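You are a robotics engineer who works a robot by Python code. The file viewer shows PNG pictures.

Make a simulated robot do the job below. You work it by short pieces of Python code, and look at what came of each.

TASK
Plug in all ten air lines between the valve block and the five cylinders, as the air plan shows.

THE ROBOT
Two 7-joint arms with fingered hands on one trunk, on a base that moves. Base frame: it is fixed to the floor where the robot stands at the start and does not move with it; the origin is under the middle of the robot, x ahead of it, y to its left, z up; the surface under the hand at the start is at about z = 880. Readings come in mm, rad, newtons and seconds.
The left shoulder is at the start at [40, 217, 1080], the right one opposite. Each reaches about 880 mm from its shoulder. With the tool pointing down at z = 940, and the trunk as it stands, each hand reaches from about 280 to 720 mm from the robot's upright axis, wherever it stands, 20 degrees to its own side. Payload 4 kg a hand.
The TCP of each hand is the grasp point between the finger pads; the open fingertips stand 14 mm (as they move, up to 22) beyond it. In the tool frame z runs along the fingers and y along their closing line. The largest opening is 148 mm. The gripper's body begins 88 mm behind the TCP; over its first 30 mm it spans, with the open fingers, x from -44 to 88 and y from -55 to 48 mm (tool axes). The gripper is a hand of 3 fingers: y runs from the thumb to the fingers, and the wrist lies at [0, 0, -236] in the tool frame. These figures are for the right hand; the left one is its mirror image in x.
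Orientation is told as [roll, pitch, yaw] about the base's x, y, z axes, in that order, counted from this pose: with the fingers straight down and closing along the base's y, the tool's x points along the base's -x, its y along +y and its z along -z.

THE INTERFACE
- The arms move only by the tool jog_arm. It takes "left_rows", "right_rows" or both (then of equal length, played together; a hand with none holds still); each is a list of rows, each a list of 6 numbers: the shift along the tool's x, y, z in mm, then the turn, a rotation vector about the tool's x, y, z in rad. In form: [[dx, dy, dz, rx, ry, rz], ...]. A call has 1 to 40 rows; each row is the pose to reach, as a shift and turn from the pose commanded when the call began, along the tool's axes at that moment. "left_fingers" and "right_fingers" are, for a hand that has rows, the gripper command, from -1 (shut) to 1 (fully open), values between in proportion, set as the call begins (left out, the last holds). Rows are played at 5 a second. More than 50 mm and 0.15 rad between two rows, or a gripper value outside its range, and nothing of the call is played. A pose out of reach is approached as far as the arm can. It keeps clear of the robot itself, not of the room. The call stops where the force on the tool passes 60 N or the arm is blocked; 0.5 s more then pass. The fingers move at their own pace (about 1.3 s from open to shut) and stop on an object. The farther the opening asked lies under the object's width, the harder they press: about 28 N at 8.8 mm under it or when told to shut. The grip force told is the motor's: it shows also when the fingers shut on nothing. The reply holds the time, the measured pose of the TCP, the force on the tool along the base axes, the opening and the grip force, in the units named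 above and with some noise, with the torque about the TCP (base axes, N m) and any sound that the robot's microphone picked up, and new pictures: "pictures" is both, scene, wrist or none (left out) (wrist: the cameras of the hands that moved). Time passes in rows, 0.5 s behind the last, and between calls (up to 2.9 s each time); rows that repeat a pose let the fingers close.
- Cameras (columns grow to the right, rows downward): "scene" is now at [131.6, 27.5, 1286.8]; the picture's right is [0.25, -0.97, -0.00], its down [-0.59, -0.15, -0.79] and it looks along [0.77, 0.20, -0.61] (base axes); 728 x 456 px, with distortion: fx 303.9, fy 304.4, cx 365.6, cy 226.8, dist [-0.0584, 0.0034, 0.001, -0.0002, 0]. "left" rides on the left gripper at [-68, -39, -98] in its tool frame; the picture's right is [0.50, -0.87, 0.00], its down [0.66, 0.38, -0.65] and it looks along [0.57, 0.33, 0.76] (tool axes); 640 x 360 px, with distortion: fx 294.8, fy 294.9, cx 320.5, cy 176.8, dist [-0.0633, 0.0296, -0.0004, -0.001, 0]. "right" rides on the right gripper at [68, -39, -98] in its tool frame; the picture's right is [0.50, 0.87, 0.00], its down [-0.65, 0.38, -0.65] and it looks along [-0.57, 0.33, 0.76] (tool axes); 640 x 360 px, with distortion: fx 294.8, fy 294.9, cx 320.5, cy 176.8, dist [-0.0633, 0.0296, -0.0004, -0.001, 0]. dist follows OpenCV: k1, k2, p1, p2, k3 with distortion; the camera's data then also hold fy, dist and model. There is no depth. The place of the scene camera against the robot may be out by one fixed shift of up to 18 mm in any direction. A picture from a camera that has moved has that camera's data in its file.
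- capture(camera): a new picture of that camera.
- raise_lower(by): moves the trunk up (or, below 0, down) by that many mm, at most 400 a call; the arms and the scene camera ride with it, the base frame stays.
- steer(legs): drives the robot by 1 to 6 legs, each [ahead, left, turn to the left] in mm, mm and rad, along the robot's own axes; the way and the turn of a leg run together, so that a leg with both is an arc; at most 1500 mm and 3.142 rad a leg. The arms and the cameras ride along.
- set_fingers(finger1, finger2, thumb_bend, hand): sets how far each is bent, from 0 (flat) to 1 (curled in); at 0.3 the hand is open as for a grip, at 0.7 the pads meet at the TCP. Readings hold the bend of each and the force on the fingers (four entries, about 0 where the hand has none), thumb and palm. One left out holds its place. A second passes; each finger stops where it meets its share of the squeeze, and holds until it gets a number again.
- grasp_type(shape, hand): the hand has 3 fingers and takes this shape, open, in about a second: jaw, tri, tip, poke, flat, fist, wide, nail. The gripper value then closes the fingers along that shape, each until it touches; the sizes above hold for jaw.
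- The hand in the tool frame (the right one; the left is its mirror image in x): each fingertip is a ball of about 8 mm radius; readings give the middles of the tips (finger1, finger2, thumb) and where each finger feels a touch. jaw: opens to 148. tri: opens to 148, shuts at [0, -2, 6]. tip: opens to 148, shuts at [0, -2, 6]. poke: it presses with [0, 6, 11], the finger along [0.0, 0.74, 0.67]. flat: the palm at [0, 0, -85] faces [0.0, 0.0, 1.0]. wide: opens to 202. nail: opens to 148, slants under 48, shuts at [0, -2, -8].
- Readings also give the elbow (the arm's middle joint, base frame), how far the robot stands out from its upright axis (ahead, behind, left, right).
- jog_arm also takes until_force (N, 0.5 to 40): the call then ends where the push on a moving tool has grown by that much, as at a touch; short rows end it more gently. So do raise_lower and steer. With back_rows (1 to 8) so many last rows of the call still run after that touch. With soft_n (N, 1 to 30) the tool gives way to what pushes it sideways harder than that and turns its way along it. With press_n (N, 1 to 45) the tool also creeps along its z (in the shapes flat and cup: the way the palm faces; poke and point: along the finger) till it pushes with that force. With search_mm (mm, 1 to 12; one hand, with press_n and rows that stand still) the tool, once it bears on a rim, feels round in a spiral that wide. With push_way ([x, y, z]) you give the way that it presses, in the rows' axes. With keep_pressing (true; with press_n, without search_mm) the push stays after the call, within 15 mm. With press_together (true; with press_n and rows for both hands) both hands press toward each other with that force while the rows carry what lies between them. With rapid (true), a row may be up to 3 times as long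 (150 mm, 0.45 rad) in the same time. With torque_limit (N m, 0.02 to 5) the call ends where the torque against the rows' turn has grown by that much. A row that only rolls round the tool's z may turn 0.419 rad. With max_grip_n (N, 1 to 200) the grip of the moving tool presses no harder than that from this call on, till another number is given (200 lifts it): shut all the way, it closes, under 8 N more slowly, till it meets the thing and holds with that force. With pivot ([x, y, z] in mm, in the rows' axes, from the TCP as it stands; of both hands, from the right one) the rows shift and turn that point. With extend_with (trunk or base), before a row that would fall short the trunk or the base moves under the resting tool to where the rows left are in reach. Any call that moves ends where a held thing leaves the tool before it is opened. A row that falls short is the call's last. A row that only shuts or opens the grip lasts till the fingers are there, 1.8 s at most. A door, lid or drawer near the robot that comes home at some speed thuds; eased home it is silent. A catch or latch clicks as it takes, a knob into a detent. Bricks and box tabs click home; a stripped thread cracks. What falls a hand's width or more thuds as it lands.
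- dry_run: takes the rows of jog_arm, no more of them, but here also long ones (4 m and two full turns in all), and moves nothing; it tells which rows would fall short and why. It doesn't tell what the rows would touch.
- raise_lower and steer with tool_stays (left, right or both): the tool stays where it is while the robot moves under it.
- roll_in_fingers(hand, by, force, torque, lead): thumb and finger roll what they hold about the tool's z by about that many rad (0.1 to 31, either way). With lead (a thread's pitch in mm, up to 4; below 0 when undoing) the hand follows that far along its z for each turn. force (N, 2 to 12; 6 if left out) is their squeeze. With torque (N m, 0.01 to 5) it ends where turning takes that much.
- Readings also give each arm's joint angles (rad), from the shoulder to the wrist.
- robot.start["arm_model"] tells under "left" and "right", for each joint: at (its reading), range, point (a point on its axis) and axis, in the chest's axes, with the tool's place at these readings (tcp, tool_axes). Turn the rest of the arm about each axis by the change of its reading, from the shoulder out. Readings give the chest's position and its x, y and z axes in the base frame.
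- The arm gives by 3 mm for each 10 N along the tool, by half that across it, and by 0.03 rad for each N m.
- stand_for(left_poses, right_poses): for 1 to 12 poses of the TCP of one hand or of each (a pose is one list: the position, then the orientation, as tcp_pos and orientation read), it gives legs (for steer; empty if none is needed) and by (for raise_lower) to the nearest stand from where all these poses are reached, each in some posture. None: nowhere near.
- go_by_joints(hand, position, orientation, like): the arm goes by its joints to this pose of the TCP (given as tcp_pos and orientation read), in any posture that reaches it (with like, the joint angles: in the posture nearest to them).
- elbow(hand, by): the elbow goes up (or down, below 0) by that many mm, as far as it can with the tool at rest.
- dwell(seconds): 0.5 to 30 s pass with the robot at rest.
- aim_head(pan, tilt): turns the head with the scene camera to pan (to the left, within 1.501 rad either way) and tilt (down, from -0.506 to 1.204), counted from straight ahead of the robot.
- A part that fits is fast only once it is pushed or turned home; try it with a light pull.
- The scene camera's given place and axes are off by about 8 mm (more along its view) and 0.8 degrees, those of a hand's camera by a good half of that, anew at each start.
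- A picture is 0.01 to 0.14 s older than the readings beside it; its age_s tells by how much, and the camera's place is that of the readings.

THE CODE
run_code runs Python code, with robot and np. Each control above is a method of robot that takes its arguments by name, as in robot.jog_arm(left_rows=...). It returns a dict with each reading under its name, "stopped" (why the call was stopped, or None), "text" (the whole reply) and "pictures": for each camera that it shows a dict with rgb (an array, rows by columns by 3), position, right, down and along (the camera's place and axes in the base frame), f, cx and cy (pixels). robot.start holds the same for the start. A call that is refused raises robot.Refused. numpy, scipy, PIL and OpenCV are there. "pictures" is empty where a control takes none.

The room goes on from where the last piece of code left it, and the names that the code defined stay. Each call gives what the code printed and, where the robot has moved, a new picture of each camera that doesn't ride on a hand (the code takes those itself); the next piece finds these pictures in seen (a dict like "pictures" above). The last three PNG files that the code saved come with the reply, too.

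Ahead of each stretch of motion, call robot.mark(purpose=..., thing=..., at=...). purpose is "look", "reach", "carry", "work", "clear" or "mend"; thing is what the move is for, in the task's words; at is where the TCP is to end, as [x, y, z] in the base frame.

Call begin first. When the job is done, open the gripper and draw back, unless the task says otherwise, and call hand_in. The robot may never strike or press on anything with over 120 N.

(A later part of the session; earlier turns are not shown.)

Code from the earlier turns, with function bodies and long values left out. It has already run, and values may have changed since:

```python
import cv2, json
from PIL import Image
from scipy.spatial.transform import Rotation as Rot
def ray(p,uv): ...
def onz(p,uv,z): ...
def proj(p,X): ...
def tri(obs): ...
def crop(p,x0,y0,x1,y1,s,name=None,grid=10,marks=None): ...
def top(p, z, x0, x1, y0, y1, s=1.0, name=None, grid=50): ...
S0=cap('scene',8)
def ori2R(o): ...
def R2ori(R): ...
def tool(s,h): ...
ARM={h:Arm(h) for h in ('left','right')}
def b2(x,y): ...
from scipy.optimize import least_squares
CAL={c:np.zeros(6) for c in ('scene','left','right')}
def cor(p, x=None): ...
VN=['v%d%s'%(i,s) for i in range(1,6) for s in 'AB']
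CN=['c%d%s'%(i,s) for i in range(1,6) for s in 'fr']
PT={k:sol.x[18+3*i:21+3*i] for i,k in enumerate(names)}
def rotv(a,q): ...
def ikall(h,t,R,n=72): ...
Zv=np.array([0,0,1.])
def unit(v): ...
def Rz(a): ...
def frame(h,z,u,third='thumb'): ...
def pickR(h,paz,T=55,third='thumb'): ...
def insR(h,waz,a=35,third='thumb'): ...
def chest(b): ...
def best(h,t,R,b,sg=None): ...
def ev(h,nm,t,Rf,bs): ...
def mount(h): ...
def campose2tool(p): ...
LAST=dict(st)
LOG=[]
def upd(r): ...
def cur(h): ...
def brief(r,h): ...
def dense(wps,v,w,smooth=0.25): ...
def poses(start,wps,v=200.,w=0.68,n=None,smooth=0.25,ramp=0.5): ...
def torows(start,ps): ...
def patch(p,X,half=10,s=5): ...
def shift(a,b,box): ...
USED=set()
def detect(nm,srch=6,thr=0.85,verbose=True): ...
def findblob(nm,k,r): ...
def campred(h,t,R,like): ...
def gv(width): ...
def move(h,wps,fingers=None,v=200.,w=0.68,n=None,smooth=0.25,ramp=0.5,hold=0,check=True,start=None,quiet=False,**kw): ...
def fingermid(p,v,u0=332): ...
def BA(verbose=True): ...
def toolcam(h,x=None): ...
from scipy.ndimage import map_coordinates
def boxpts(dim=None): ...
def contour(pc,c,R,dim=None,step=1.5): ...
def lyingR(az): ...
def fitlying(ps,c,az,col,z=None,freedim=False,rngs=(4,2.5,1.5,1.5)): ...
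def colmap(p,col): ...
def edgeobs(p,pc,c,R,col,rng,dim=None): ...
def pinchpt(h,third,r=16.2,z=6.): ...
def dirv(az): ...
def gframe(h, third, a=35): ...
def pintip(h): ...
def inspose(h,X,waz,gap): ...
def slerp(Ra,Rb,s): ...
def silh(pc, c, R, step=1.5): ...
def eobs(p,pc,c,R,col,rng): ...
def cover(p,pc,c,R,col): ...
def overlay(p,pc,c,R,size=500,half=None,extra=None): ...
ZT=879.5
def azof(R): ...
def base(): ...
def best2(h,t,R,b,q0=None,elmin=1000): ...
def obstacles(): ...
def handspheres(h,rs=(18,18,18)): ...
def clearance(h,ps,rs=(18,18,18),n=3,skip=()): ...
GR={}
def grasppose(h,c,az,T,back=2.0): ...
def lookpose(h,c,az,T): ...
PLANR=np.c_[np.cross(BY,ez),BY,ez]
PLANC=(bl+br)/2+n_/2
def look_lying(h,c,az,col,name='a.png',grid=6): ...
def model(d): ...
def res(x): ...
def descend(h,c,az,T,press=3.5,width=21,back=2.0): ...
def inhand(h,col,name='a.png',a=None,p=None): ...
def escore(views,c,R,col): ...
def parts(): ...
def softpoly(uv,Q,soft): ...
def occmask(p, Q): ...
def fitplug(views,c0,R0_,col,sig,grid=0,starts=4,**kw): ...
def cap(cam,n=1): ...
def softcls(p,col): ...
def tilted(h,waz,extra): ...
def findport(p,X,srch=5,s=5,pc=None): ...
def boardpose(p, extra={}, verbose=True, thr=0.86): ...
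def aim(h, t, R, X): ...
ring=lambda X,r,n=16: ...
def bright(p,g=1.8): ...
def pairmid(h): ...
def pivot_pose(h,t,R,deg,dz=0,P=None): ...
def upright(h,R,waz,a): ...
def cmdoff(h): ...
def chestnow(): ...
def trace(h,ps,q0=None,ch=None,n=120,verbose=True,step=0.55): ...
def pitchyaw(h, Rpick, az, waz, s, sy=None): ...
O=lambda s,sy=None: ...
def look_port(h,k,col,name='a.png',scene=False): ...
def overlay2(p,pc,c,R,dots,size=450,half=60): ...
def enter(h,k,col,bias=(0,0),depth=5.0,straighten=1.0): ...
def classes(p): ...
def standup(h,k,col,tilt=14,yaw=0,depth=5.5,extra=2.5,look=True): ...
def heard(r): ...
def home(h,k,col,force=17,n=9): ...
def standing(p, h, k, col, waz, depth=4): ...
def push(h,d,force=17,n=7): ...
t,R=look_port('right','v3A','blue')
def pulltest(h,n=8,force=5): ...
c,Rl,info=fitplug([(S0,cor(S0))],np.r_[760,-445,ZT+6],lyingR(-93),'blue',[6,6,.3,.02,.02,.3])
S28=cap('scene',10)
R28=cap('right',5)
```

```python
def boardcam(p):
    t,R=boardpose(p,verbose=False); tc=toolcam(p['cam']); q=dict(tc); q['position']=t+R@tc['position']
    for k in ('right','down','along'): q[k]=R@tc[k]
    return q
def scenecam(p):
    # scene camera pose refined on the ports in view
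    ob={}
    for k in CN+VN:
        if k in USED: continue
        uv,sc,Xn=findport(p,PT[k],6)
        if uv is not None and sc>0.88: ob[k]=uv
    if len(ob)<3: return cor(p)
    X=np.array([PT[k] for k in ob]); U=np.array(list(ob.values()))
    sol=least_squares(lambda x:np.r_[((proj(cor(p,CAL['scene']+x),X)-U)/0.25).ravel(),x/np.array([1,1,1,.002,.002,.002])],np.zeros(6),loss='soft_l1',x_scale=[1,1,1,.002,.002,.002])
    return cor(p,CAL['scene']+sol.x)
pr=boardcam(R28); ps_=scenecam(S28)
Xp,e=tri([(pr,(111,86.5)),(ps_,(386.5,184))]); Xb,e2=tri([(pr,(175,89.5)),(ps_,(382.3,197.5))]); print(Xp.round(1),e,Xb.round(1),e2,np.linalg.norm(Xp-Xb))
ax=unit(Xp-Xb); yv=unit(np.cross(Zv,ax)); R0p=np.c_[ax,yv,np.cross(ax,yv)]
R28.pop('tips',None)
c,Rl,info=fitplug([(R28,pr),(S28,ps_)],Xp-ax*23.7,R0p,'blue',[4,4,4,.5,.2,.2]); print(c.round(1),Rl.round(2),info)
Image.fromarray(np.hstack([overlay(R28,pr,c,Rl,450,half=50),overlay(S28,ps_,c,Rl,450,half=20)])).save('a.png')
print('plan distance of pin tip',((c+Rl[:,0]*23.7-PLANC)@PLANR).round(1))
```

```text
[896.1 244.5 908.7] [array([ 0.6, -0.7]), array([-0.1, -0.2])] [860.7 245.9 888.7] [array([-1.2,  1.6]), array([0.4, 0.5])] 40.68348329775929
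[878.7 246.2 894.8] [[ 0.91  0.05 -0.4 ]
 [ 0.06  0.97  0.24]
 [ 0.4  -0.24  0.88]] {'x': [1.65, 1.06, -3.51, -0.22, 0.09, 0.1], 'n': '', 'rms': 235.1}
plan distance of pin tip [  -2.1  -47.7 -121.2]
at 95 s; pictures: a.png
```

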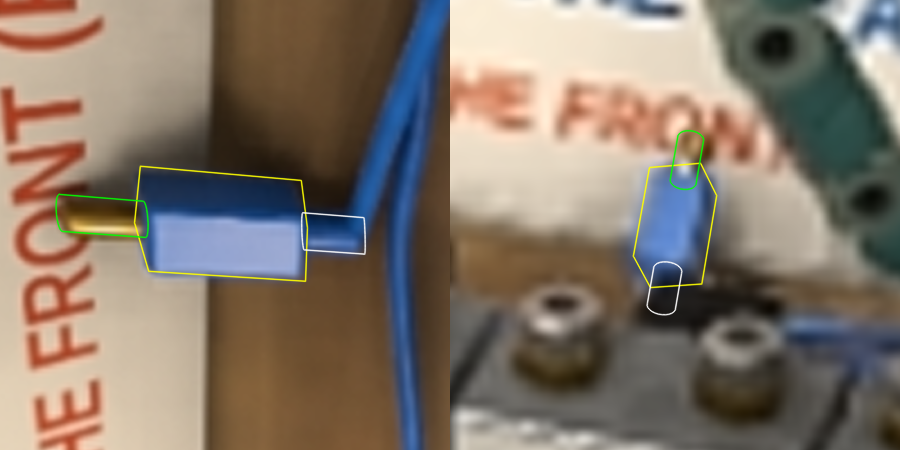

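```python
def curve3d(pa,ca,uvs,pb,cb,col,zr=(880,1100)):
    m=softcls(pb,col)[0]; out=[]
    for uv in uvs:
        zs=np.arange(zr[0],zr[1],0.5); v=ray(ca,uv)[0]; X=ca['position']+v*((zs-ca['position'][2])/v[2])[:,None]; q=proj(cb,X)
        f=map_coordinates(m,q[:,::-1].T,order=1,mode='constant')>0.5; lab=np.cumsum(np.diff(np.r_[0,f])==1)*f
        out.append([X[lab==i].mean(0).round(0).tolist() for i in range(1,lab.max()+1)]); print(uv,out[-1])
    return out
curve3d(S28,ps_,[(395,201.3),(398,201.5),(402,201.6),(406,201.8),(412,202)],R28,pr,'blue');
for uv in [(420,202),(430,202.3),(440,204.3),(450,208),(460,212.5),(470,218),(478,228),(479,237)]:
    print(uv,[onz(ps_,uv,z).round(0)[:2].tolist() for z in (915,925,935,945,960)])
print([tri([(pr,a),(ps_,b)]) for a,b in [((263,50),(413,202.6)),((302,70),(413,206))]])
```

```text
(395, 201.3) [[850.0, 214.0, 890.0]]
(398, 201.5) [[848.0, 206.0, 892.0]]
(402, 201.6) [[846.0, 197.0, 895.0]]
(406, 201.8) [[844.0, 187.0, 897.0]]
(412, 202) [[840.0, 173.0, 901.0]]
(420, 202) [[822.0, 153.0], [807.0, 152.0], [791.0, 152.0], [775.0, 151.0], [752.0, 149.0]]
(430, 202.3) [[826.0, 132.0], [810.0, 131.0], [795.0, 131.0], [779.0, 131.0], [755.0, 130.0]]
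(440, 204.3) [[823.0, 110.0], [808.0, 110.0], [792.0, 110.0], [776.0, 110.0], [753.0, 111.0]]
(450, 208) [[814.0, 88.0], [798.0, 89.0], [783.0, 89.0], [767.0, 90.0], [744.0, 92.0]]
(460, 212.5) [[801.0, 67.0], [786.0, 68.0], [771.0, 69.0], [756.0, 71.0], [733.0, 73.0]]
(470, 218) [[786.0, 46.0], [771.0, 48.0], [756.0, 50.0], [742.0, 52.0], [720.0, 55.0]]
(478, 228) [[755.0, 31.0], [741.0, 33.0], [727.0, 36.0], [713.0, 38.0], [693.0, 42.0]]
(479, 237) [[726.0, 30.0], [713.0, 32.0], [700.0, 35.0], [687.0, 37.0], [668.0, 41.0]]
[(array([794.41660928, 166.56047521, 929.36517989]), [array([ 0.3, -0.5]), array([-0.1, -0.1])]), (array([771.4952999 , 164.61176568, 936.37515699]), [array([ 1.1, -1.8]), array([-0.4, -0.3])])]
at 95 s; pictures: none, as the robot has not moved
```

```python
s0=cur('right'); t,R=s0
Rv=ori2R([0,0,np.radians(45)]); tv=np.array([660,45,1035.])
robot.mark(purpose='mend',thing='blue air line that fell behind the valve block',at=[660,45,950])
wps=[(t+[-15,-15,50],R),(tv+[20,30,25],slerp(R,Rv,0.8)),(tv,Rv)]
ps=poses(s0,wps,v=140); trace('right',ps); print(clearance('right',ps[1:],(28,28,28)))
r=move('right',wps,fingers=gv(40),v=140,quiet=True); print(r['stopped'],r['right_joint angles'])
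R29=cap('right',5); S29=cap('scene',6); pr=boardcam(R29)
crop(R29,0,0,640,360,2,'a.png',grid=40)
curve3d(S28,ps_,[(460,255),(463,249),(468,245.5),(474,242.7),(478.5,238),(479,232),(476.5,224)],R29,pr,'blue');
```

```text
cost 0.23 end [ 2.   0.2 -1.7  1.3 -1.8  2.   1.1] elbow [ 488. -172. 1234.] min margin 0.18 (j2) elbow z options 1148..1330
[(38.1, 'port v3B', 'f1', 0), (42.8, 'port v3A', 'f2', 0), (43.9, 'port v2B', 'f2', 0)]
None [2.086, 0.236, -1.822, 1.276, -1.7, 1.955, 1.134]
(460, 255) [[653.0, 66.0, 927.0]]
(463, 249) [[670.0, 61.0, 927.0]]
(468, 245.5) [[661.0, 56.0, 944.0]]
(474, 242.7) [[642.0, 51.0, 967.0]]
(478.5, 238) [[643.0, 46.0, 977.0]]
(479, 232) [[670.0, 43.0, 969.0]]
(476.5, 224) []
at 98 s; pictures: scene, a.png
```

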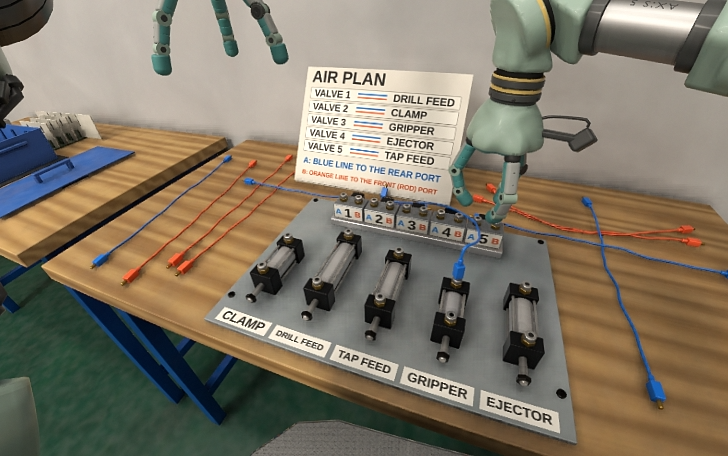

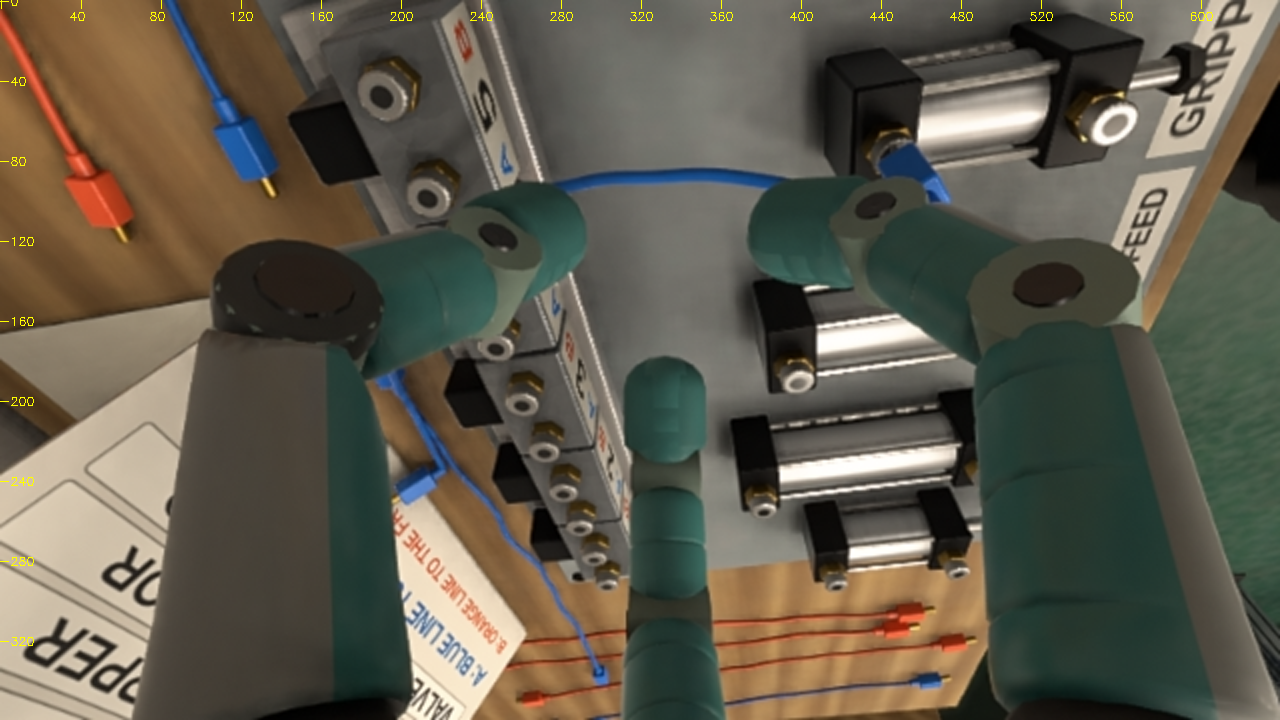

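```python
def fam(h,t,R,b=None,sg=1,elmin=1030):
    c_,Rb=chestnow() if b is None else chest(b); q,el,D=ikall(h,Rb.T@(t-c_),Rb.T@R,90)
    if len(q)==0: return -1,None
    lim=ARM[h].lim; m=np.minimum(q-lim[:,0],lim[:,1]-q).min(1); E=c_+el@Rb.T
    ok=(E[:,2]>elmin)&(q[:,2]<0)&(np.sign(q[:,5])==sg)&(q[:,0]>0.5)
    if sg>0: ok&=q[:,4]<0.8
    else: ok&=q[:,4]>-0.8
    m=np.where(ok,m,-1); return m.max(),q[m.argmax()]
def famap(h,pts,b=None,T=54):
    azs=list(range(-150,181,30)); print(' '*12+''.join('%10d'%a for a in azs))
    for x,y in pts:
        print('%5d %5d '%(x,y)+''.join(' %4.1f/%4.1f'%tuple(fam(h,*grasppose(h,np.array([x,y,0.]),a,T),b,sg)[0] for sg in (1,-1)) for a in azs).replace('-1.0','  - '))
famap('right',[(560,-290),(640,-160),(640,-290),(720,-160),(720,-290),(760,-445)])
```

```text
-150      -120       -90       -60       -30         0        30        60        90       120       150       180
  560  -290   0.1/  -   0.3/ 0.1  0.2/ 0.3  0.0/ 0.1   - /  -    - / 0.0  0.3/ 0.3  0.3/ 0.2  1.0/  -   0.5/  -    - /  -    - /  - 
  640  -160    - /  -   0.2/  -   0.3/ 0.3  0.2/ 0.4  0.0/ 0.2   - / 0.1  0.3/ 0.3  0.1/ 0.6  0.7/ 0.1  0.6/  -    - /  -    - /  - 
  640  -290    - /  -   0.3/ 0.2  0.2/ 0.4  0.1/ 0.4   - / 0.2  0.1/ 0.3  0.6/ 0.6  0.4/ 0.2  0.9/  -    - /  -    - /  -    - /  - 
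  720  -160    - /  -    - /  -   0.3/ 0.4  0.3/ 0.5  0.1/ 0.4   - / 0.2  0.6/ 0.6  0.3/ 0.5  0.8/  -    - /  -    - /  -    - /  - 
  720  -290    - /  -    - /  -   0.3/ 0.5  0.2/ 0.6  0.0/ 0.2  0.2/ 0.5  0.5/ 0.8  0.6/ 0.2   - /  -    - /  -    - /  -    - /  - 
  760  -445    - /  -    - /  -   0.3/ 0.3  0.2/ 0.1  0.2/ 0.4  0.9/ 1.1  0.4/ 0.4   - /  -    - /  -    - /  -    - /  -    - /  -
at 98 s; pictures: none, as the robot has not moved
```

```python
t,R=boardpose(R29,verbose=False)
r=move('right',[(np.array([658,38,1000.]),Rv),(np.array([658,38,953.]),Rv)],start=(t,R),v=110,quiet=True); print(r['stopped'],r['right_ft_force'])
r=upd(robot.jog_arm(right_rows=[[0]*6]*2,right_fingers=-1,max_grip_n=12)); print(r['right_finger forces'],r['right_fingertips'])
p=cap('right',2)
wps=[(np.array([675,45,1060.]),Rv),(np.array([705,70,1170.]),Rv),(np.array([690,45,1235.]),Rv)]
s0=cur('right'); trace('right',poses(s0,wps))
r=move('right',wps,v=130,quiet=True); print(r['stopped'],r['right_ft_force'],heard(r))
Image.fromarray(np.hstack([p['rgb'],cap('right',2)['rgb']])).save('a.png')
```

```text
None [0.3, -0.5, 0.5]
[0.0, 0.0, 0.0, 0.1, 0.0, 0.0] [[5.0, 4.1, 7.0], [-5.9, 3.4, 6.2], [-0.3, -5.6, 5.9]]
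no solution at 6 D 651
right hand would fall short: row 10, 11, 12, 13, 14 (row 10: the arm is stretched; short by 13.0 mm and 0.0 rad; the last pose is in reach with the trunk moved by 200.0 mm; with extend_with the robot looks for a place from which the rows are in reach)
right fingertips at the last pose, as now bent (base frame): [[682.0, 44.0, 1230.0], [690.0, 52.0, 1229.0], [693.0, 42.0, 1230.0]]
Traceback (most recent call last):
  File "code82", line 8, in <module>
    r=move('right',wps,v=130,quiet=True); print(r['stopped'],r['right_ft_force'],heard(r))
  File "code17", line 11, in move
    print(d['text']); raise RuntimeError('not in reach')
                      ^^^^^^^^^^^^^^^^^^^^^^^^^^^^^^^^^^
RuntimeError: not in reach
at 102 s; pictures: scene
```

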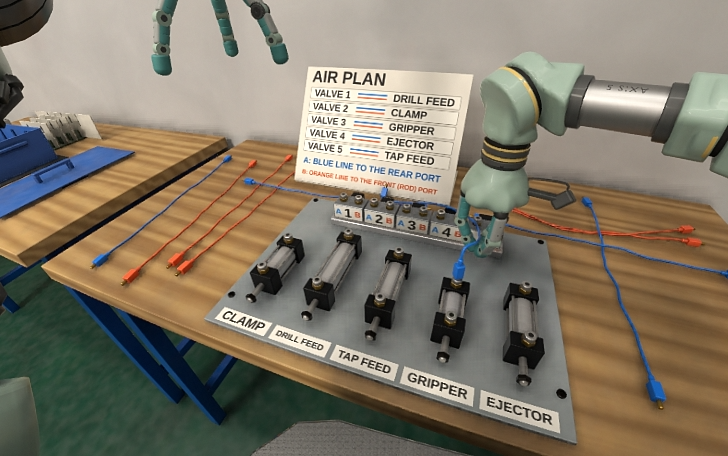

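```python
Rt=rotv(np.array([0,1.,0]),np.radians(-28))@Rv; print(Rt[:,2])
wps=[(np.array([675,45,1060.]),slerp(Rv,Rt,0.5)),(np.array([705,70,1170.]),Rt),(np.array([690,45,1235.]),Rt)]
s0=cur('right'); trace('right',poses(s0,wps))
r=move('right',wps,v=130,quiet=True); print(r['stopped'],r['right_ft_force'],heard(r))
Image.fromarray(np.hstack([p['rgb'],cap('right',2)['rgb']])).save('a.png')
```

```text
[ 0.46947156  0.         -0.88294759]
cost 0.07 end [ 2.4  0.2 -1.7  1.1 -1.9  2.   1.1] elbow [ 420. -157. 1335.] min margin 0.59 (j2) elbow z options 1266..1397
None [0.0, 0.8, 0.4] ['heard: pop']
at 108 s; pictures: scene, a.png
```

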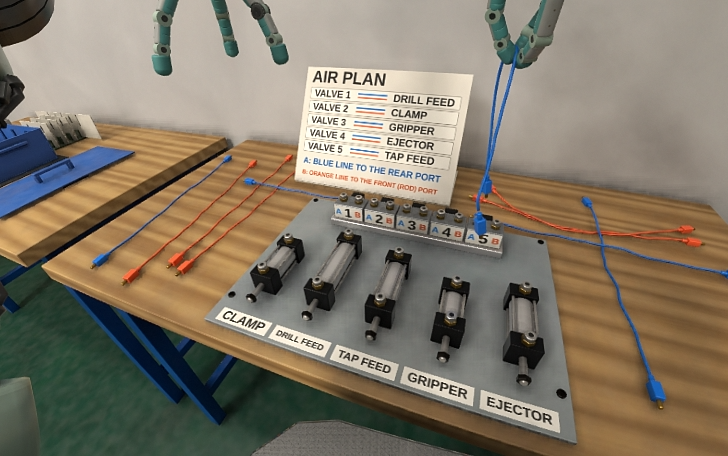

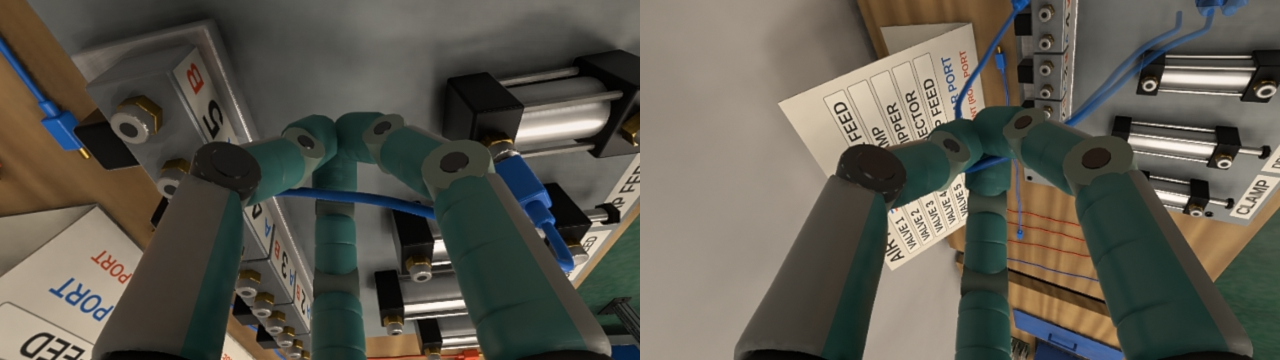

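```python
USED.discard('c4r')
S30=cap('scene',4); R30=cap('right',2); crop(S30,440,20,560,250,4,'b.png',grid=20)
for uv in [(480,224),(486,188)]: print([onz(cor(S30),uv,z).round() for z in (1000,1020,1040)])
s0=cur('right'); Ry=Rz(np.radians(-38))@Rv; Ry2=rotv(np.array([0,1.,0]),np.radians(-12))@Ry
wps=[(np.array([688,-150,1225.]),slerp(Rt,Ry2,0.6)),(np.array([685,-295,1180.]),Ry2),(np.array([678,-312,1100.]),Ry2),(np.array([630,-360,1025.]),Ry),(np.array([575,-415,945.]),Ry),(np.array([555,-435,912.]),Ry)]
ps=poses(s0,wps,v=140,smooth=0.2); print(len(ps)); trace('right',ps); print(robot.dry_run(right_rows=torows(s0,ps))['text'][:100])
```

```text
[array([ 648.,   47., 1000.]), array([ 619.,   52., 1020.]), array([ 591.,   57., 1040.])]
[array([ 764.,   33., 1000.]), array([ 727.,   39., 1020.]), array([ 691.,   45., 1040.])]
27
cost 0.17 end [ 2.2  1.3 -2.2  1.5 -2.   1.9  1. ] elbow [ 277. -459. 1141.] min margin 0.36 (j3) elbow z options 1042..1170
every row is in reach
right fingertips at the last pose, as now bent (base frame): [[547.0, -433.0,
at 111 s; pictures: scene, b.png
```

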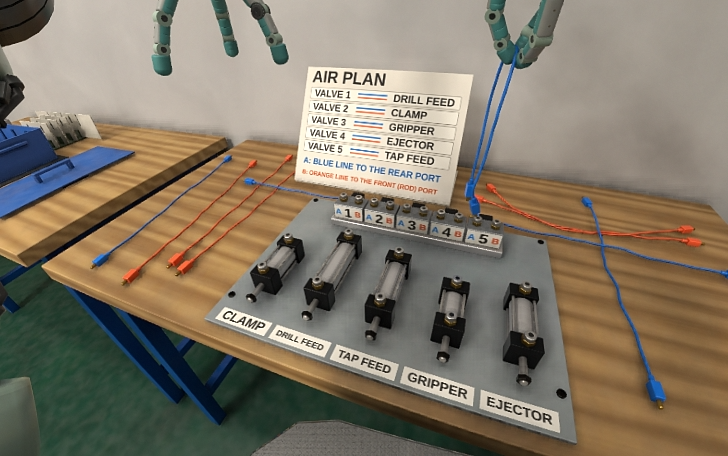

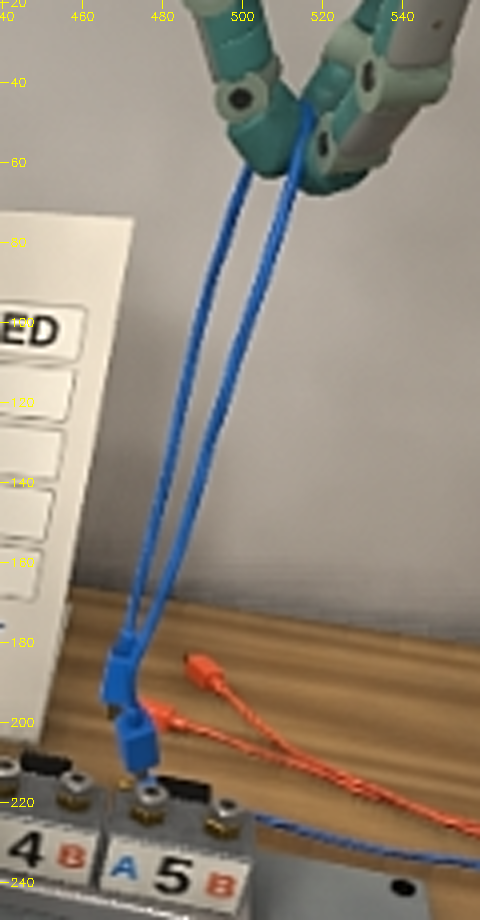

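```python
robot.mark(purpose='mend',thing='blue air line laid on the table',at=[555,-435,912])
r=move('right',wps,v=140,smooth=0.2,quiet=True); print(r['stopped'],r['right_ft_force'],heard(r))
S31=cap('scene',6); R31=cap('right',3)
Image.fromarray(np.hstack([top(cor(S31),884,450,950,-560,-60,1.2),cv2.resize(R31['rgb'],(1067,600))])).save('a.png')
```

```text
None [-0.4, 0.5, -0.4] []
at 118 s; pictures: scene, a.png
```

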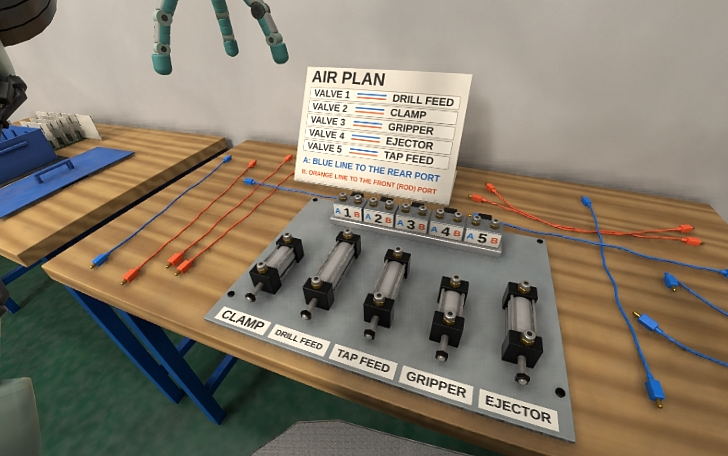

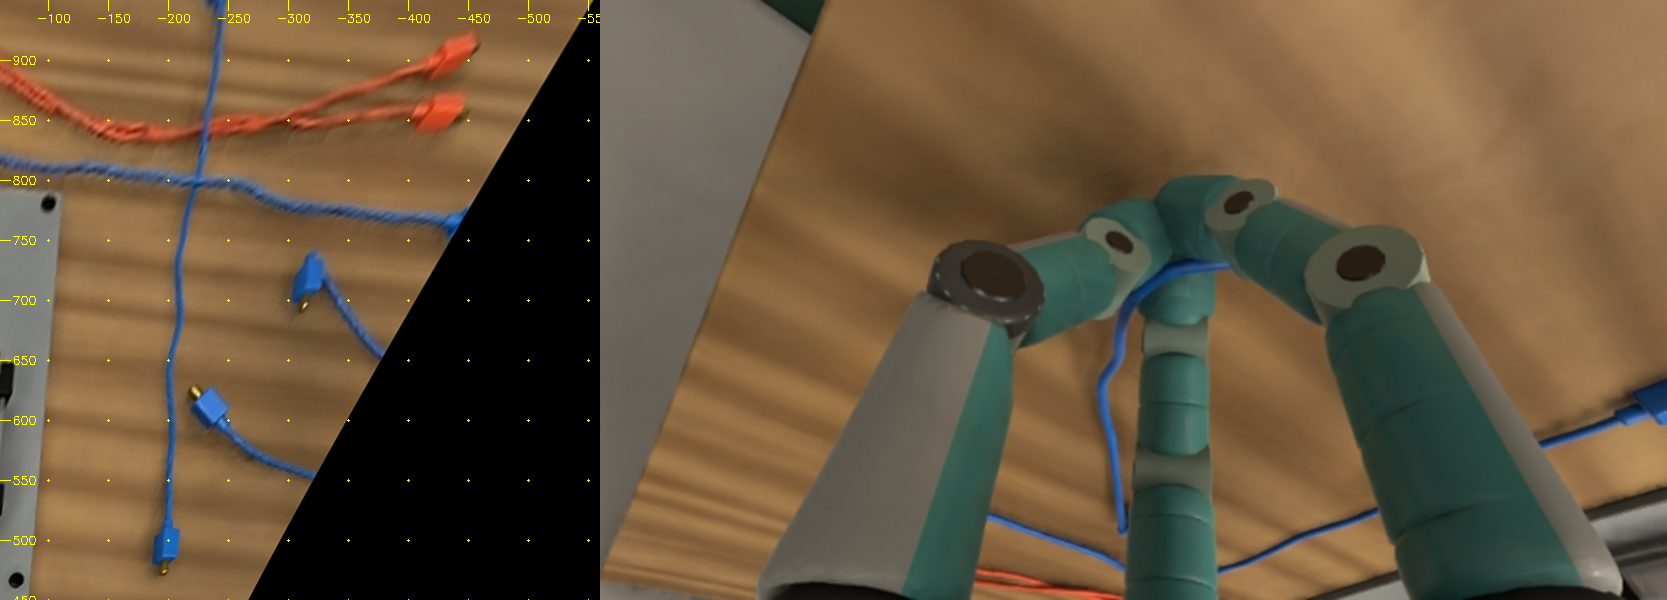

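```python
def seeplug(S,uv,az,col,name=None,c0=None):
    pc=scenecam(S); c0=onz(pc,uv,ZT+6) if c0 is None else np.r_[c0[:2],ZT+6]
    c,Rl,info=fitplug([(S,pc)],c0,lyingR(az),col,[6,6,.3,.02,.02,.35]); print('plug',c.round(1),'az',azof(Rl).round(1),info['rms'])
    im=overlay(S,pc,c,Rl,300,half=22)
    if name: Image.fromarray(im).save(name)
    return c,azof(Rl)
def plan(h,wps,s0=None,rs=(23,23,23),extra=[],skip0=2,**kw):
    s0=cur(h) if s0 is None else s0; ps=poses(s0,wps,**kw); print('rows',len(ps),clearance(h,ps[skip0:]+extra,rs,3)); trace(h,ps+extra)
    allp=ps+extra
    d=robot.dry_run(**{h+'_rows':torows(s0,allp[-40:] if len(allp)>40 else allp)}); print(d['text'].split('\n')[0][:300]); return ps
c,az=seeplug(S31,(648,322),42,'blue','b.png'); T=55
tl_,Rp=lookpose('right',c,az,T); s0=cur('right'); t,R=s0
wps=[(t+[0,0,60],R),(np.array([570,-330,1000.]),slerp(R,Rp,0.7)),(tl_+[-8,-8,40],Rp),(tl_,Rp)]
ps=plan('right',wps,extra=[grasppose('right',c,az,T,7)],v=160,w=0.68,smooth=0.15)
```

```text
plug [ 608.5 -233.6  885.5] az 39.1 91.8
rows 21 [(0.5, 'table', 'th', 19), (118.6, 'board', 'th', 19), (162.9, 'cyl5', 'th', 19)]
cost 1.33 end [ 0.4  0.5  0.5  2.1 -2.7  2.3  3. ] elbow [ 303. -317.  803.] min margin 0.03 (j7) elbow z options 800..1264
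every row is in reach
at 118 s; pictures: scene, b.png
```

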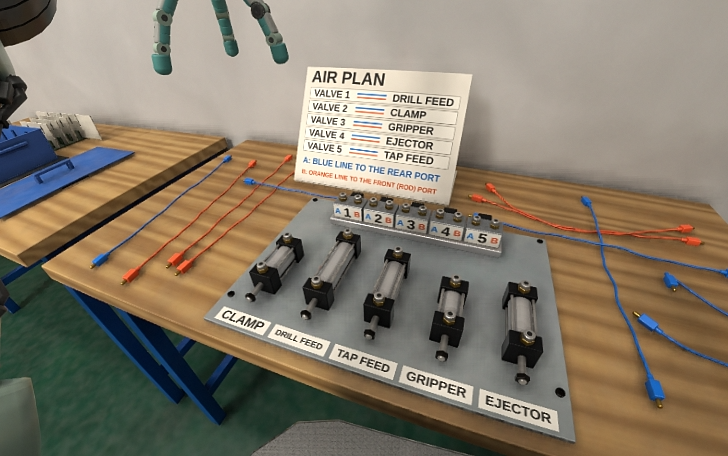

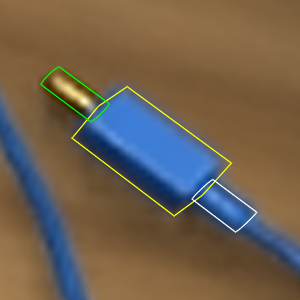

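```python
def orient(Ra,Rb,k=0):
    sw=Rot.align_vectors([Rb[:,2]],[Ra[:,2]])[0].as_rotvec(); M=(Rot.from_rotvec(sw).as_matrix()@Ra).T@Rb; tw=np.arctan2(M[1,0],M[0,0])+2*np.pi*k
    f=lambda s:Rot.from_rotvec(sw*s).as_matrix()@Ra@Rz(tw*s); f.tw=tw; return f
def way(s0,Rb,k,pts):
    f=orient(s0[1],Rb,k); out=[]; p0,a0=s0[0],0.
    for p,a in pts:
        p=np.array(p,float); n=max(int(np.ceil(abs(a-a0)*(abs(f.tw)+1.5)/0.5)),1)
        for i in range(1,n+1): out.append((p0+(p-p0)*i/n,f(a0+(a-a0)*i/n)))
        p0,a0=p,a
    return out
def options(h,s0,Rb,pts,extra=[],ks=(-1,0,1),**kw):
    for k in ks:
        tw=orient(s0[1],Rb,k).tw
        if abs(tw)>4.9: continue
        ps=poses(s0,way(s0,Rb,k,pts),**kw); print('k',k,'twist %.1f'%tw,'rows',len(ps),end=' '); trace(h,ps+extra)
pts=[(t+[0,0,55],0),(np.array([575,-320,1010.]),0.7),(tl_+[-8,-8,40],1),(tl_,1)]
options('right',s0,Rp,pts,[grasppose('right',c,az,T,7)],v=160,w=0.7,smooth=0.15)
for k in (-1,0,1):
    if abs(orient(R,Rp,k).tw)<4.9: print(k,robot.dry_run(right_rows=torows(s0,poses(s0,way(s0,Rp,k,pts),v=160,w=0.7,smooth=0.15))[:40])['text'][:200])
print(LAST['right_joint angles'])
for th in ('thumb','f1'):
    Rq=pickR('right',az,T,th); print(th,[fam('right',tl_,Rq,sg=s) for s in (1,-1)])
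```

```text
k -1 twist -4.2 rows 36 cost 1.00 end [ 0.1  1.1  0.1  2.1 -2.   1.2 -2.7] elbow [ 211. -451.  930.] min margin 0.33 (j7) elbow z options 834..1170
k 0 twist 2.1 rows 21 cost 1.25 end [ 0.4  0.5  0.5  2.1 -2.7  2.3  3. ] elbow [ 303. -317.  803.] min margin 0.03 (j7) elbow z options 800..803
-1 right hand would fall short: row 26, 27, 28, 29, 30, 31, 32 (row 26: joint 6, 7 at its end (1 is at the shoulder); short by 2.0 mm and 0.733 rad; another posture of the arm reaches the last pose; with
0 every row is in reach
right fingertips at the last pose, as now bent (base frame): [[598.0, -238.0, 921.0], [601.0, -247.0, 917.0], [593.0, -242.0, 913.0]]
[2.185, 1.288, -2.142, 1.534, -2.044, 1.948, 1.021]
thumb [(0.4058915218216632, array([ 1.0601708 ,  1.57703344, -1.14797308,  2.10737848, -1.54648816,  0.6403188 , -0.4483171 ])), (-1.0, array([-0.50110729,  2.4389122 , -0.42631991,  2.10737848,  1.23900739,  0.73542272, -2.99166668]))]
f1 [(0.40586991777695225, array([ 1.05679777,  1.57701107, -1.14453797,  2.10740008, -1.54655559,  0.64036184, -2.54261594])), (0.40586991777695225, array([ 1.05679777,  1.57701107, -1.14453797,  2.10740008,  1.9237665 , -0.64059765,  0.92780402]))]
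at 118 s; pictures: scene
```

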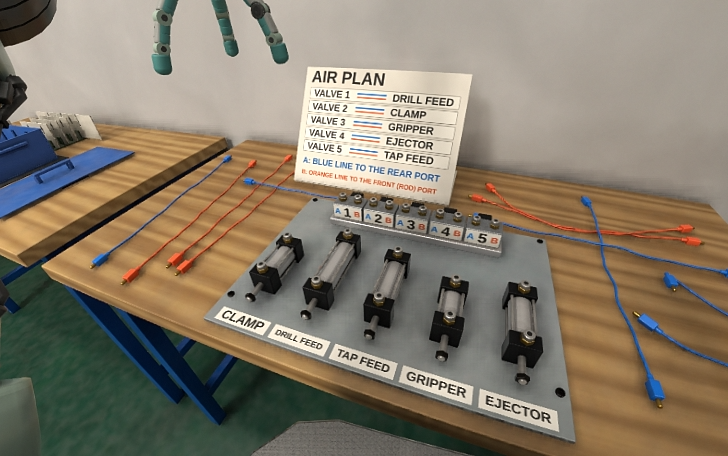

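```python
def fkw(h,q):
    c_,Rb=chestnow(); t,R,Ps,_=ARM[h].fk(q); return c_+Rb@t,Rb@R,c_+Rb@Ps[3]
def jointpath(h,q0,q1,rs=(23,23,23)):
    F=[fkw(h,q0+(q1-q0)*s) for s in np.linspace(0,1,15)]
    print('joint way: min z',round(min(f[0][2] for f in F)),'elbow z',round(min(f[2][2] for f in F)),clearance(h,[f[:2] for f in F],rs,2),'mid',F[7][0].round())
def byjoints(h,t,R,q):
    r=upd(robot.go_by_joints(hand=h,position=np.round(t,1).tolist(),orientation=R2ori(R).round(4).tolist(),like=np.round(q,3).tolist()))
    print('stopped',r['stopped'],'t',r['clock'],r[h+'_tcp_pos'],r[h+'_joint angles'],'elbow',r[h+'_elbow']); return r
th_=tl_+[-10,-10,75]; m,q1=fam('right',th_,Rp,sg=1,elmin=1040); print(m,q1.round(2))
m,q0=fam('right',t+[0,0,70],R); jointpath('right',np.array(LAST['right_joint angles'])+[0.1,-0.1,0.1,0,0,0,0],q1)
robot.mark(purpose='clear',thing='blue air line',at=(t+[0,0,75]).tolist())
r=move('right',[(t+[0,0,2],R),(t+[0,0,75],R)],fingers=gv(30),v=110,quiet=True,max_grip_n=200); print(r['stopped'])
jointpath('right',np.array(LAST['right_joint angles']),q1)
S32=cap('scene',5); c,az=seeplug(S32,None,az,'blue',c0=c); Image.fromarray(cap('right')['rgb']).save('a.png')
```

```text
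0.41368669680011916 [ 1.79  1.6  -1.61  2.1  -1.52  0.93 -2.59]
joint way: min z 963 elbow z 1079 [(61.4, 'table', 'f2', 9), (166.5, 'board', 'th', 14)] mid [ 611. -324.  963.]
None
joint way: min z 944 elbow z 1079 [(46.7, 'table', 'f2', 8), (166.4, 'board', 'th', 14)] mid [ 590. -350.  944.]
plug [ 607.  -233.2  885.5] az 39.9 103.6
at 120 s; pictures: scene, a.png
```

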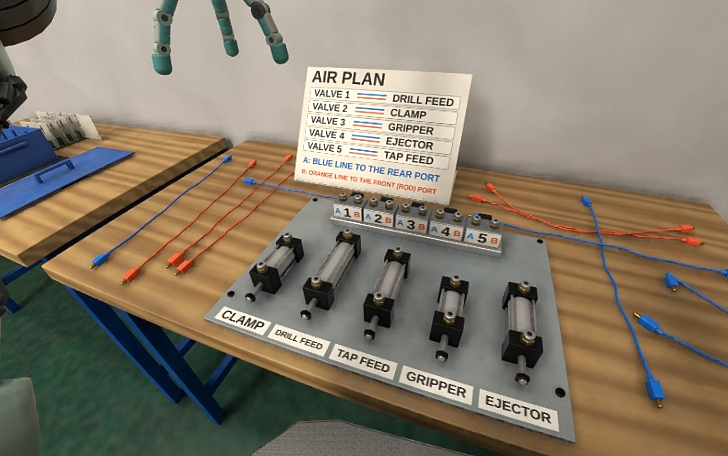

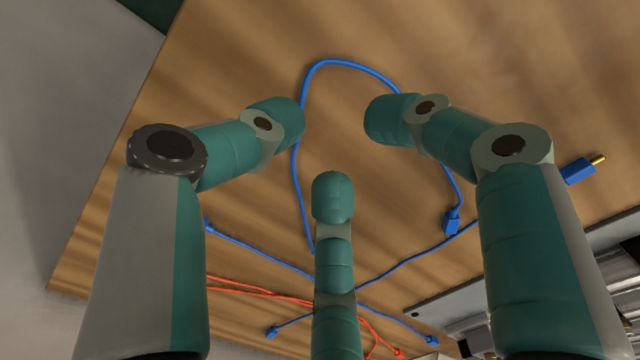

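```python
tl_,Rp=lookpose('right',c,az,T); th_=tl_+[-10,-10,75]
robot.mark(purpose='reach',thing='blue air line plug',at=grasppose('right',c,az,T,7)[0].tolist())
r=byjoints('right',th_,Rp,q1)
r=move('right',[(tl_,Rp)],v=120,quiet=True); print(r['stopped'],r['right_joint angles'],r['right_elbow'])
c,az=look_lying('right',c,az,'blue')
```

```text
stopped None t 124.6 [580.8, -256.0, 991.3] [1.957, 1.618, -1.761, 2.103, -1.508, 0.939, -2.615] elbow [174.9, -482.0, 1076.4]
None [1.794, 1.588, -1.874, 2.115, -1.539, 0.653, -2.566] [185.3, -482.8, 1072.6]
plug [ 609.7 -233.3  885.8] az 43.6 {'x': [2.0, -1.83, 0.43, 0.0, -0.0, 0.07], 'n': '', 'rms': 170.0}
at 126 s; pictures: scene, a.png
```

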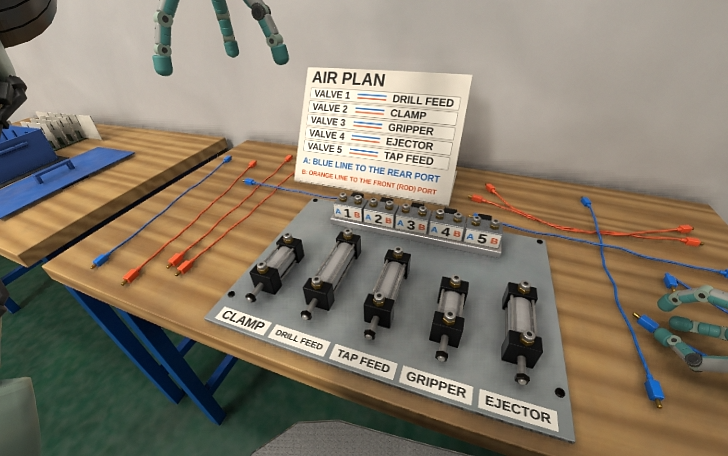

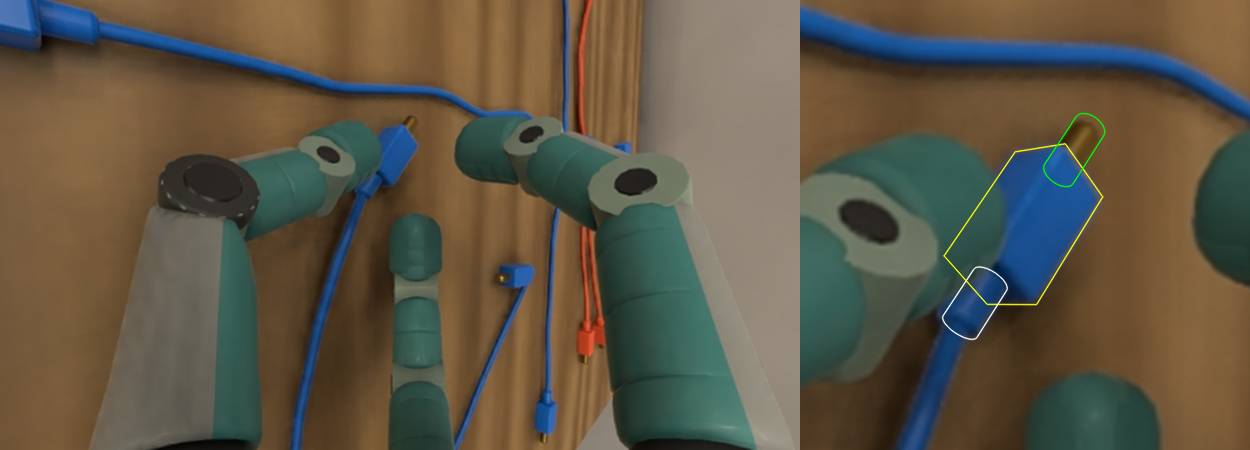

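```python
def pinch(h,col,back=8.0,T=55,az=None,f3=0.61,press=3.5,width=21,name='a.png'):
    c=GR[h]['c']; az=GR[h]['az'] if az is None else az; GR[h]['a']=90-T
    g=grasppose(h,c,az,T,back); d=robot.dry_run(**{h+'_rows':torows(cur(h),[(g[0]+[0,0,8],g[1]),(g[0]-[0,0,press],g[1])])})
    if not d['text'].startswith('every'): print(d['text']); raise RuntimeError
    r=descend(h,c,az,T,press=press,back=back,width=width); print('down',r['stopped'],'F',r[h+'_ft_force'],r[h+'_finger forces'],r.get(h+'_touch'))
    r=upd(robot.set_fingers(finger1=f3,finger2=0.76,thumb_bend=0.76,hand=h)); print('shut F',r[h+'_ft_force'],r[h+'_finger forces'],r[h+'_fingertips'])
    return inhand(h,col,name)
pinch('right','blue',T=55)
s0=cur('right'); t,R=s0; waz=-131; ti,Ri=inspose('right',PT['v4A'],waz,10)
pts=[(t+[0,0,35],0),(np.array([640,-130,1060.]),0.55),(np.array([720,70,1095.]),0.95),(ti+[0,0,40],1),(ti,1)]
options('right',s0,Ri,pts,v=170,w=0.7,smooth=0.18)
```

```text
down None F [-1.2, -4.7, 23.1] [0.0, 0.1, 0.0, 0.0, 23.7, 0.0] [None, None, [-4.1, -11.7, 10.4]]
shut F [-1.7, -1.4, 9.0] [0.0, 0.0, 0.1, 0.0, 0.1, 0.0] [[20.9, 11.4, 5.9], [-6.5, 11.8, 5.1], [0.3, 3.8, 1.1]]
pinch in plug frame [-2.4 -0.2  1.6] turn [-0.11  0.55 -0.1 ] third [ 0.6  7.4 24.6] pair gap 11.2 pin [-4.7 10.6 29. ]  -11.2
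k -1 twist -3.2 rows 29 no continuous way; breaks at 5
k 0 twist 3.1 rows 28 cost 1.07 end [ 1.9 -0.1 -1.7  0.7 -2.   2.   0.4] elbow [ 504.  -64. 1184.] min margin 0.24 (j7) elbow z options 1132..1237
at 129 s; pictures: scene, a.png
```

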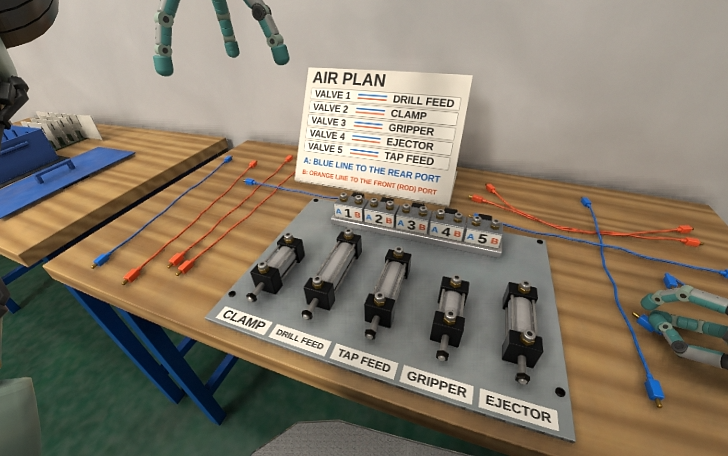

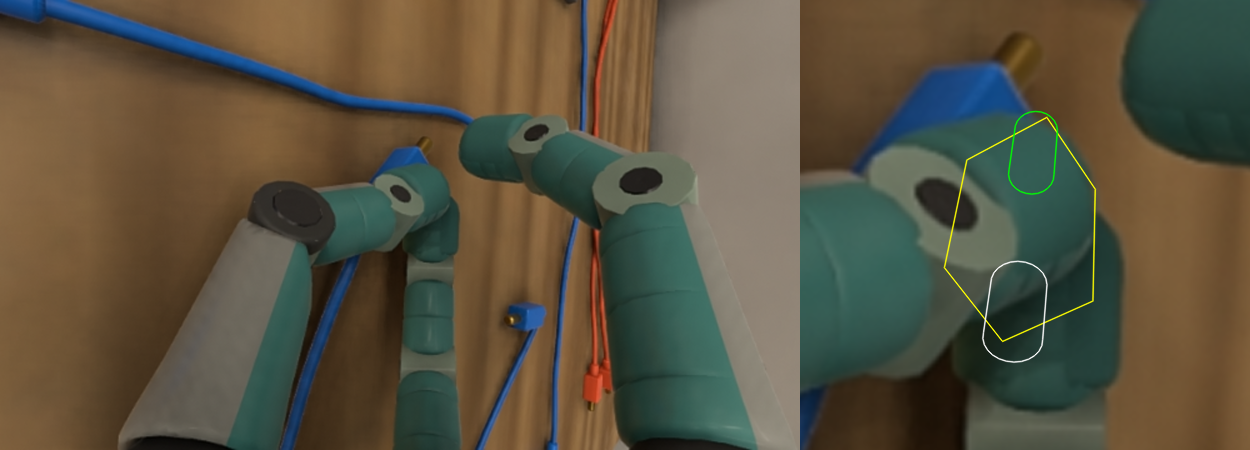

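```python
g=grasppose('right',GR['right']['c'],GR['right']['az'],55,8.0); L_=lyingR(GR['right']['az'])
for l in LOG[-3:]:
    t_,R_=tool(l,'right'); print((L_.T@(t_-g[0])).round(1),Rot.from_matrix(R_@g[1].T).as_rotvec().round(3),l['right_joint angles'],l['chest position'],l['right_fingertips'])
t_,R_=campose2tool(GR['right']['p']); print('look cam',(L_.T@(t_-g[0])).round(1))
t_,R_=cur('right'); print('now cam',(L_.T@(t_-g[0])).round(1),'cmd off',(L_.T@cmdoff('right')).round(1))
print(LOG[-1]['text'].split('right_tcp_pos')[1][:900])
```

```text
[-15.1   5.2  16.9] [-0.002 -0.001 -0.069] [1.794, 1.588, -1.874, 2.115, -1.539, 0.653, -2.566] [123.3, 97.6, 1078.6] [[19.8, 10.6, 6.4], [-19.6, 12.2, 5.7], [0.4, -22.6, 6.1]]
[-0.7  0.6  7. ] [ 0.005 -0.015  0.008] [1.749, 1.525, -1.885, 2.028, -1.349, 0.611, -2.784] [120.5, 98.6, 1077.7] [[16.0, 8.8, 5.9], [-14.5, 9.2, 5.4], [0.3, -11.4, 2.0]]
[1.  2.  1.5] [ 0.003 -0.005  0.01 ] [1.742, 1.522, -1.895, 2.033, -1.36, 0.6, -2.775] [121.4, 99.6, 1077.2] [[20.9, 11.4, 5.9], [-6.5, 11.8, 5.1], [0.3, 3.8, 1.1]]
look cam [-15.1   3.3  17.7]
now cam [0.4 1.1 0.9] cmd off [-1.7 -1.3 -5.9]
: [603.6, -236.5, 901.0]
right_orientation: [0.627, 0.792, -1.577]
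right_ft_force: [-1.7, -1.4, 9.0]
right_mean force: [-2.2, -1.21, 14.88]
right_wrist_torque: [0.0, -0.04, 0.02]
right_grip_width: 8.9
right_gripper_force: 0.1
right_shape: fingers
right_bend: [0.61, 0.69, 0.73]
right_finger forces: [0.0, 0.0, 0.1, 0.0, 0.1, 0.0]
right_fingertips: [[20.9, 11.4, 5.9], [-6.5, 11.8, 5.1], [0.3, 3.8, 1.1]]
right_joint angles: [1.742, 1.522, -1.895, 2.033, -1.36, 0.6, -2.775]
right_elbow: [206.4, -482.0, 1075.2]
trunk travel left (down, up): [-248.0, 258.0]
robot x, y, heading: [121.0, 100.0, -0.002]
stands out: [620.0, 276.0, 403.0, 646.0]
chest position: [121.4, 99.6, 1077.2]
chest axes: [[1.0, 0.0017, -0.0023], [-0.0017, 1.0, 0.0003], [0.0023, -0.0003, 1.0]]
head pan, tilt: [0.25, 0.651]
at 129 s; pictures: scene
```

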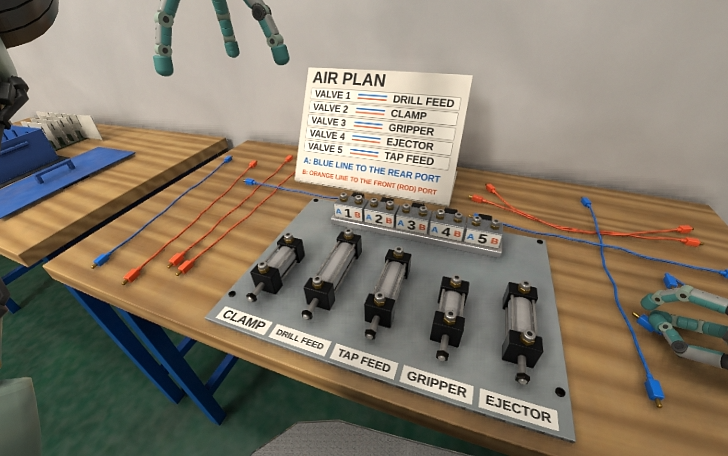

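```python
s0=cur('right'); s0=(s0[0]+cmdoff('right')*[1,1,1],s0[1]); c,az=GR['right']['c'],GR['right']['az']; tl_,Rp=lookpose('right',c,az,55)
robot.mark(purpose='mend',thing='blue air line plug',at=grasppose('right',c,az,55,8)[0].tolist())
r=move('right',[(s0[0]+[0,0,16],s0[1]),(tl_,Rp)],start=s0,fingers=gv(30),v=70,quiet=True); print(r['stopped'],r['right_fingertips'])
c,az=look_lying('right',c,az,'blue')
```

```text
None [[19.8, 10.9, 5.5], [-19.8, 10.6, 6.3], [0.3, -23.1, 5.7]]
plug [ 608.3 -232.9  885.7] az 45.4 {'x': [-0.71, 1.31, 0.32, 0.01, 0.0, 0.03], 'n': '', 'rms': 168.5}
at 131 s; pictures: scene, a.png
```

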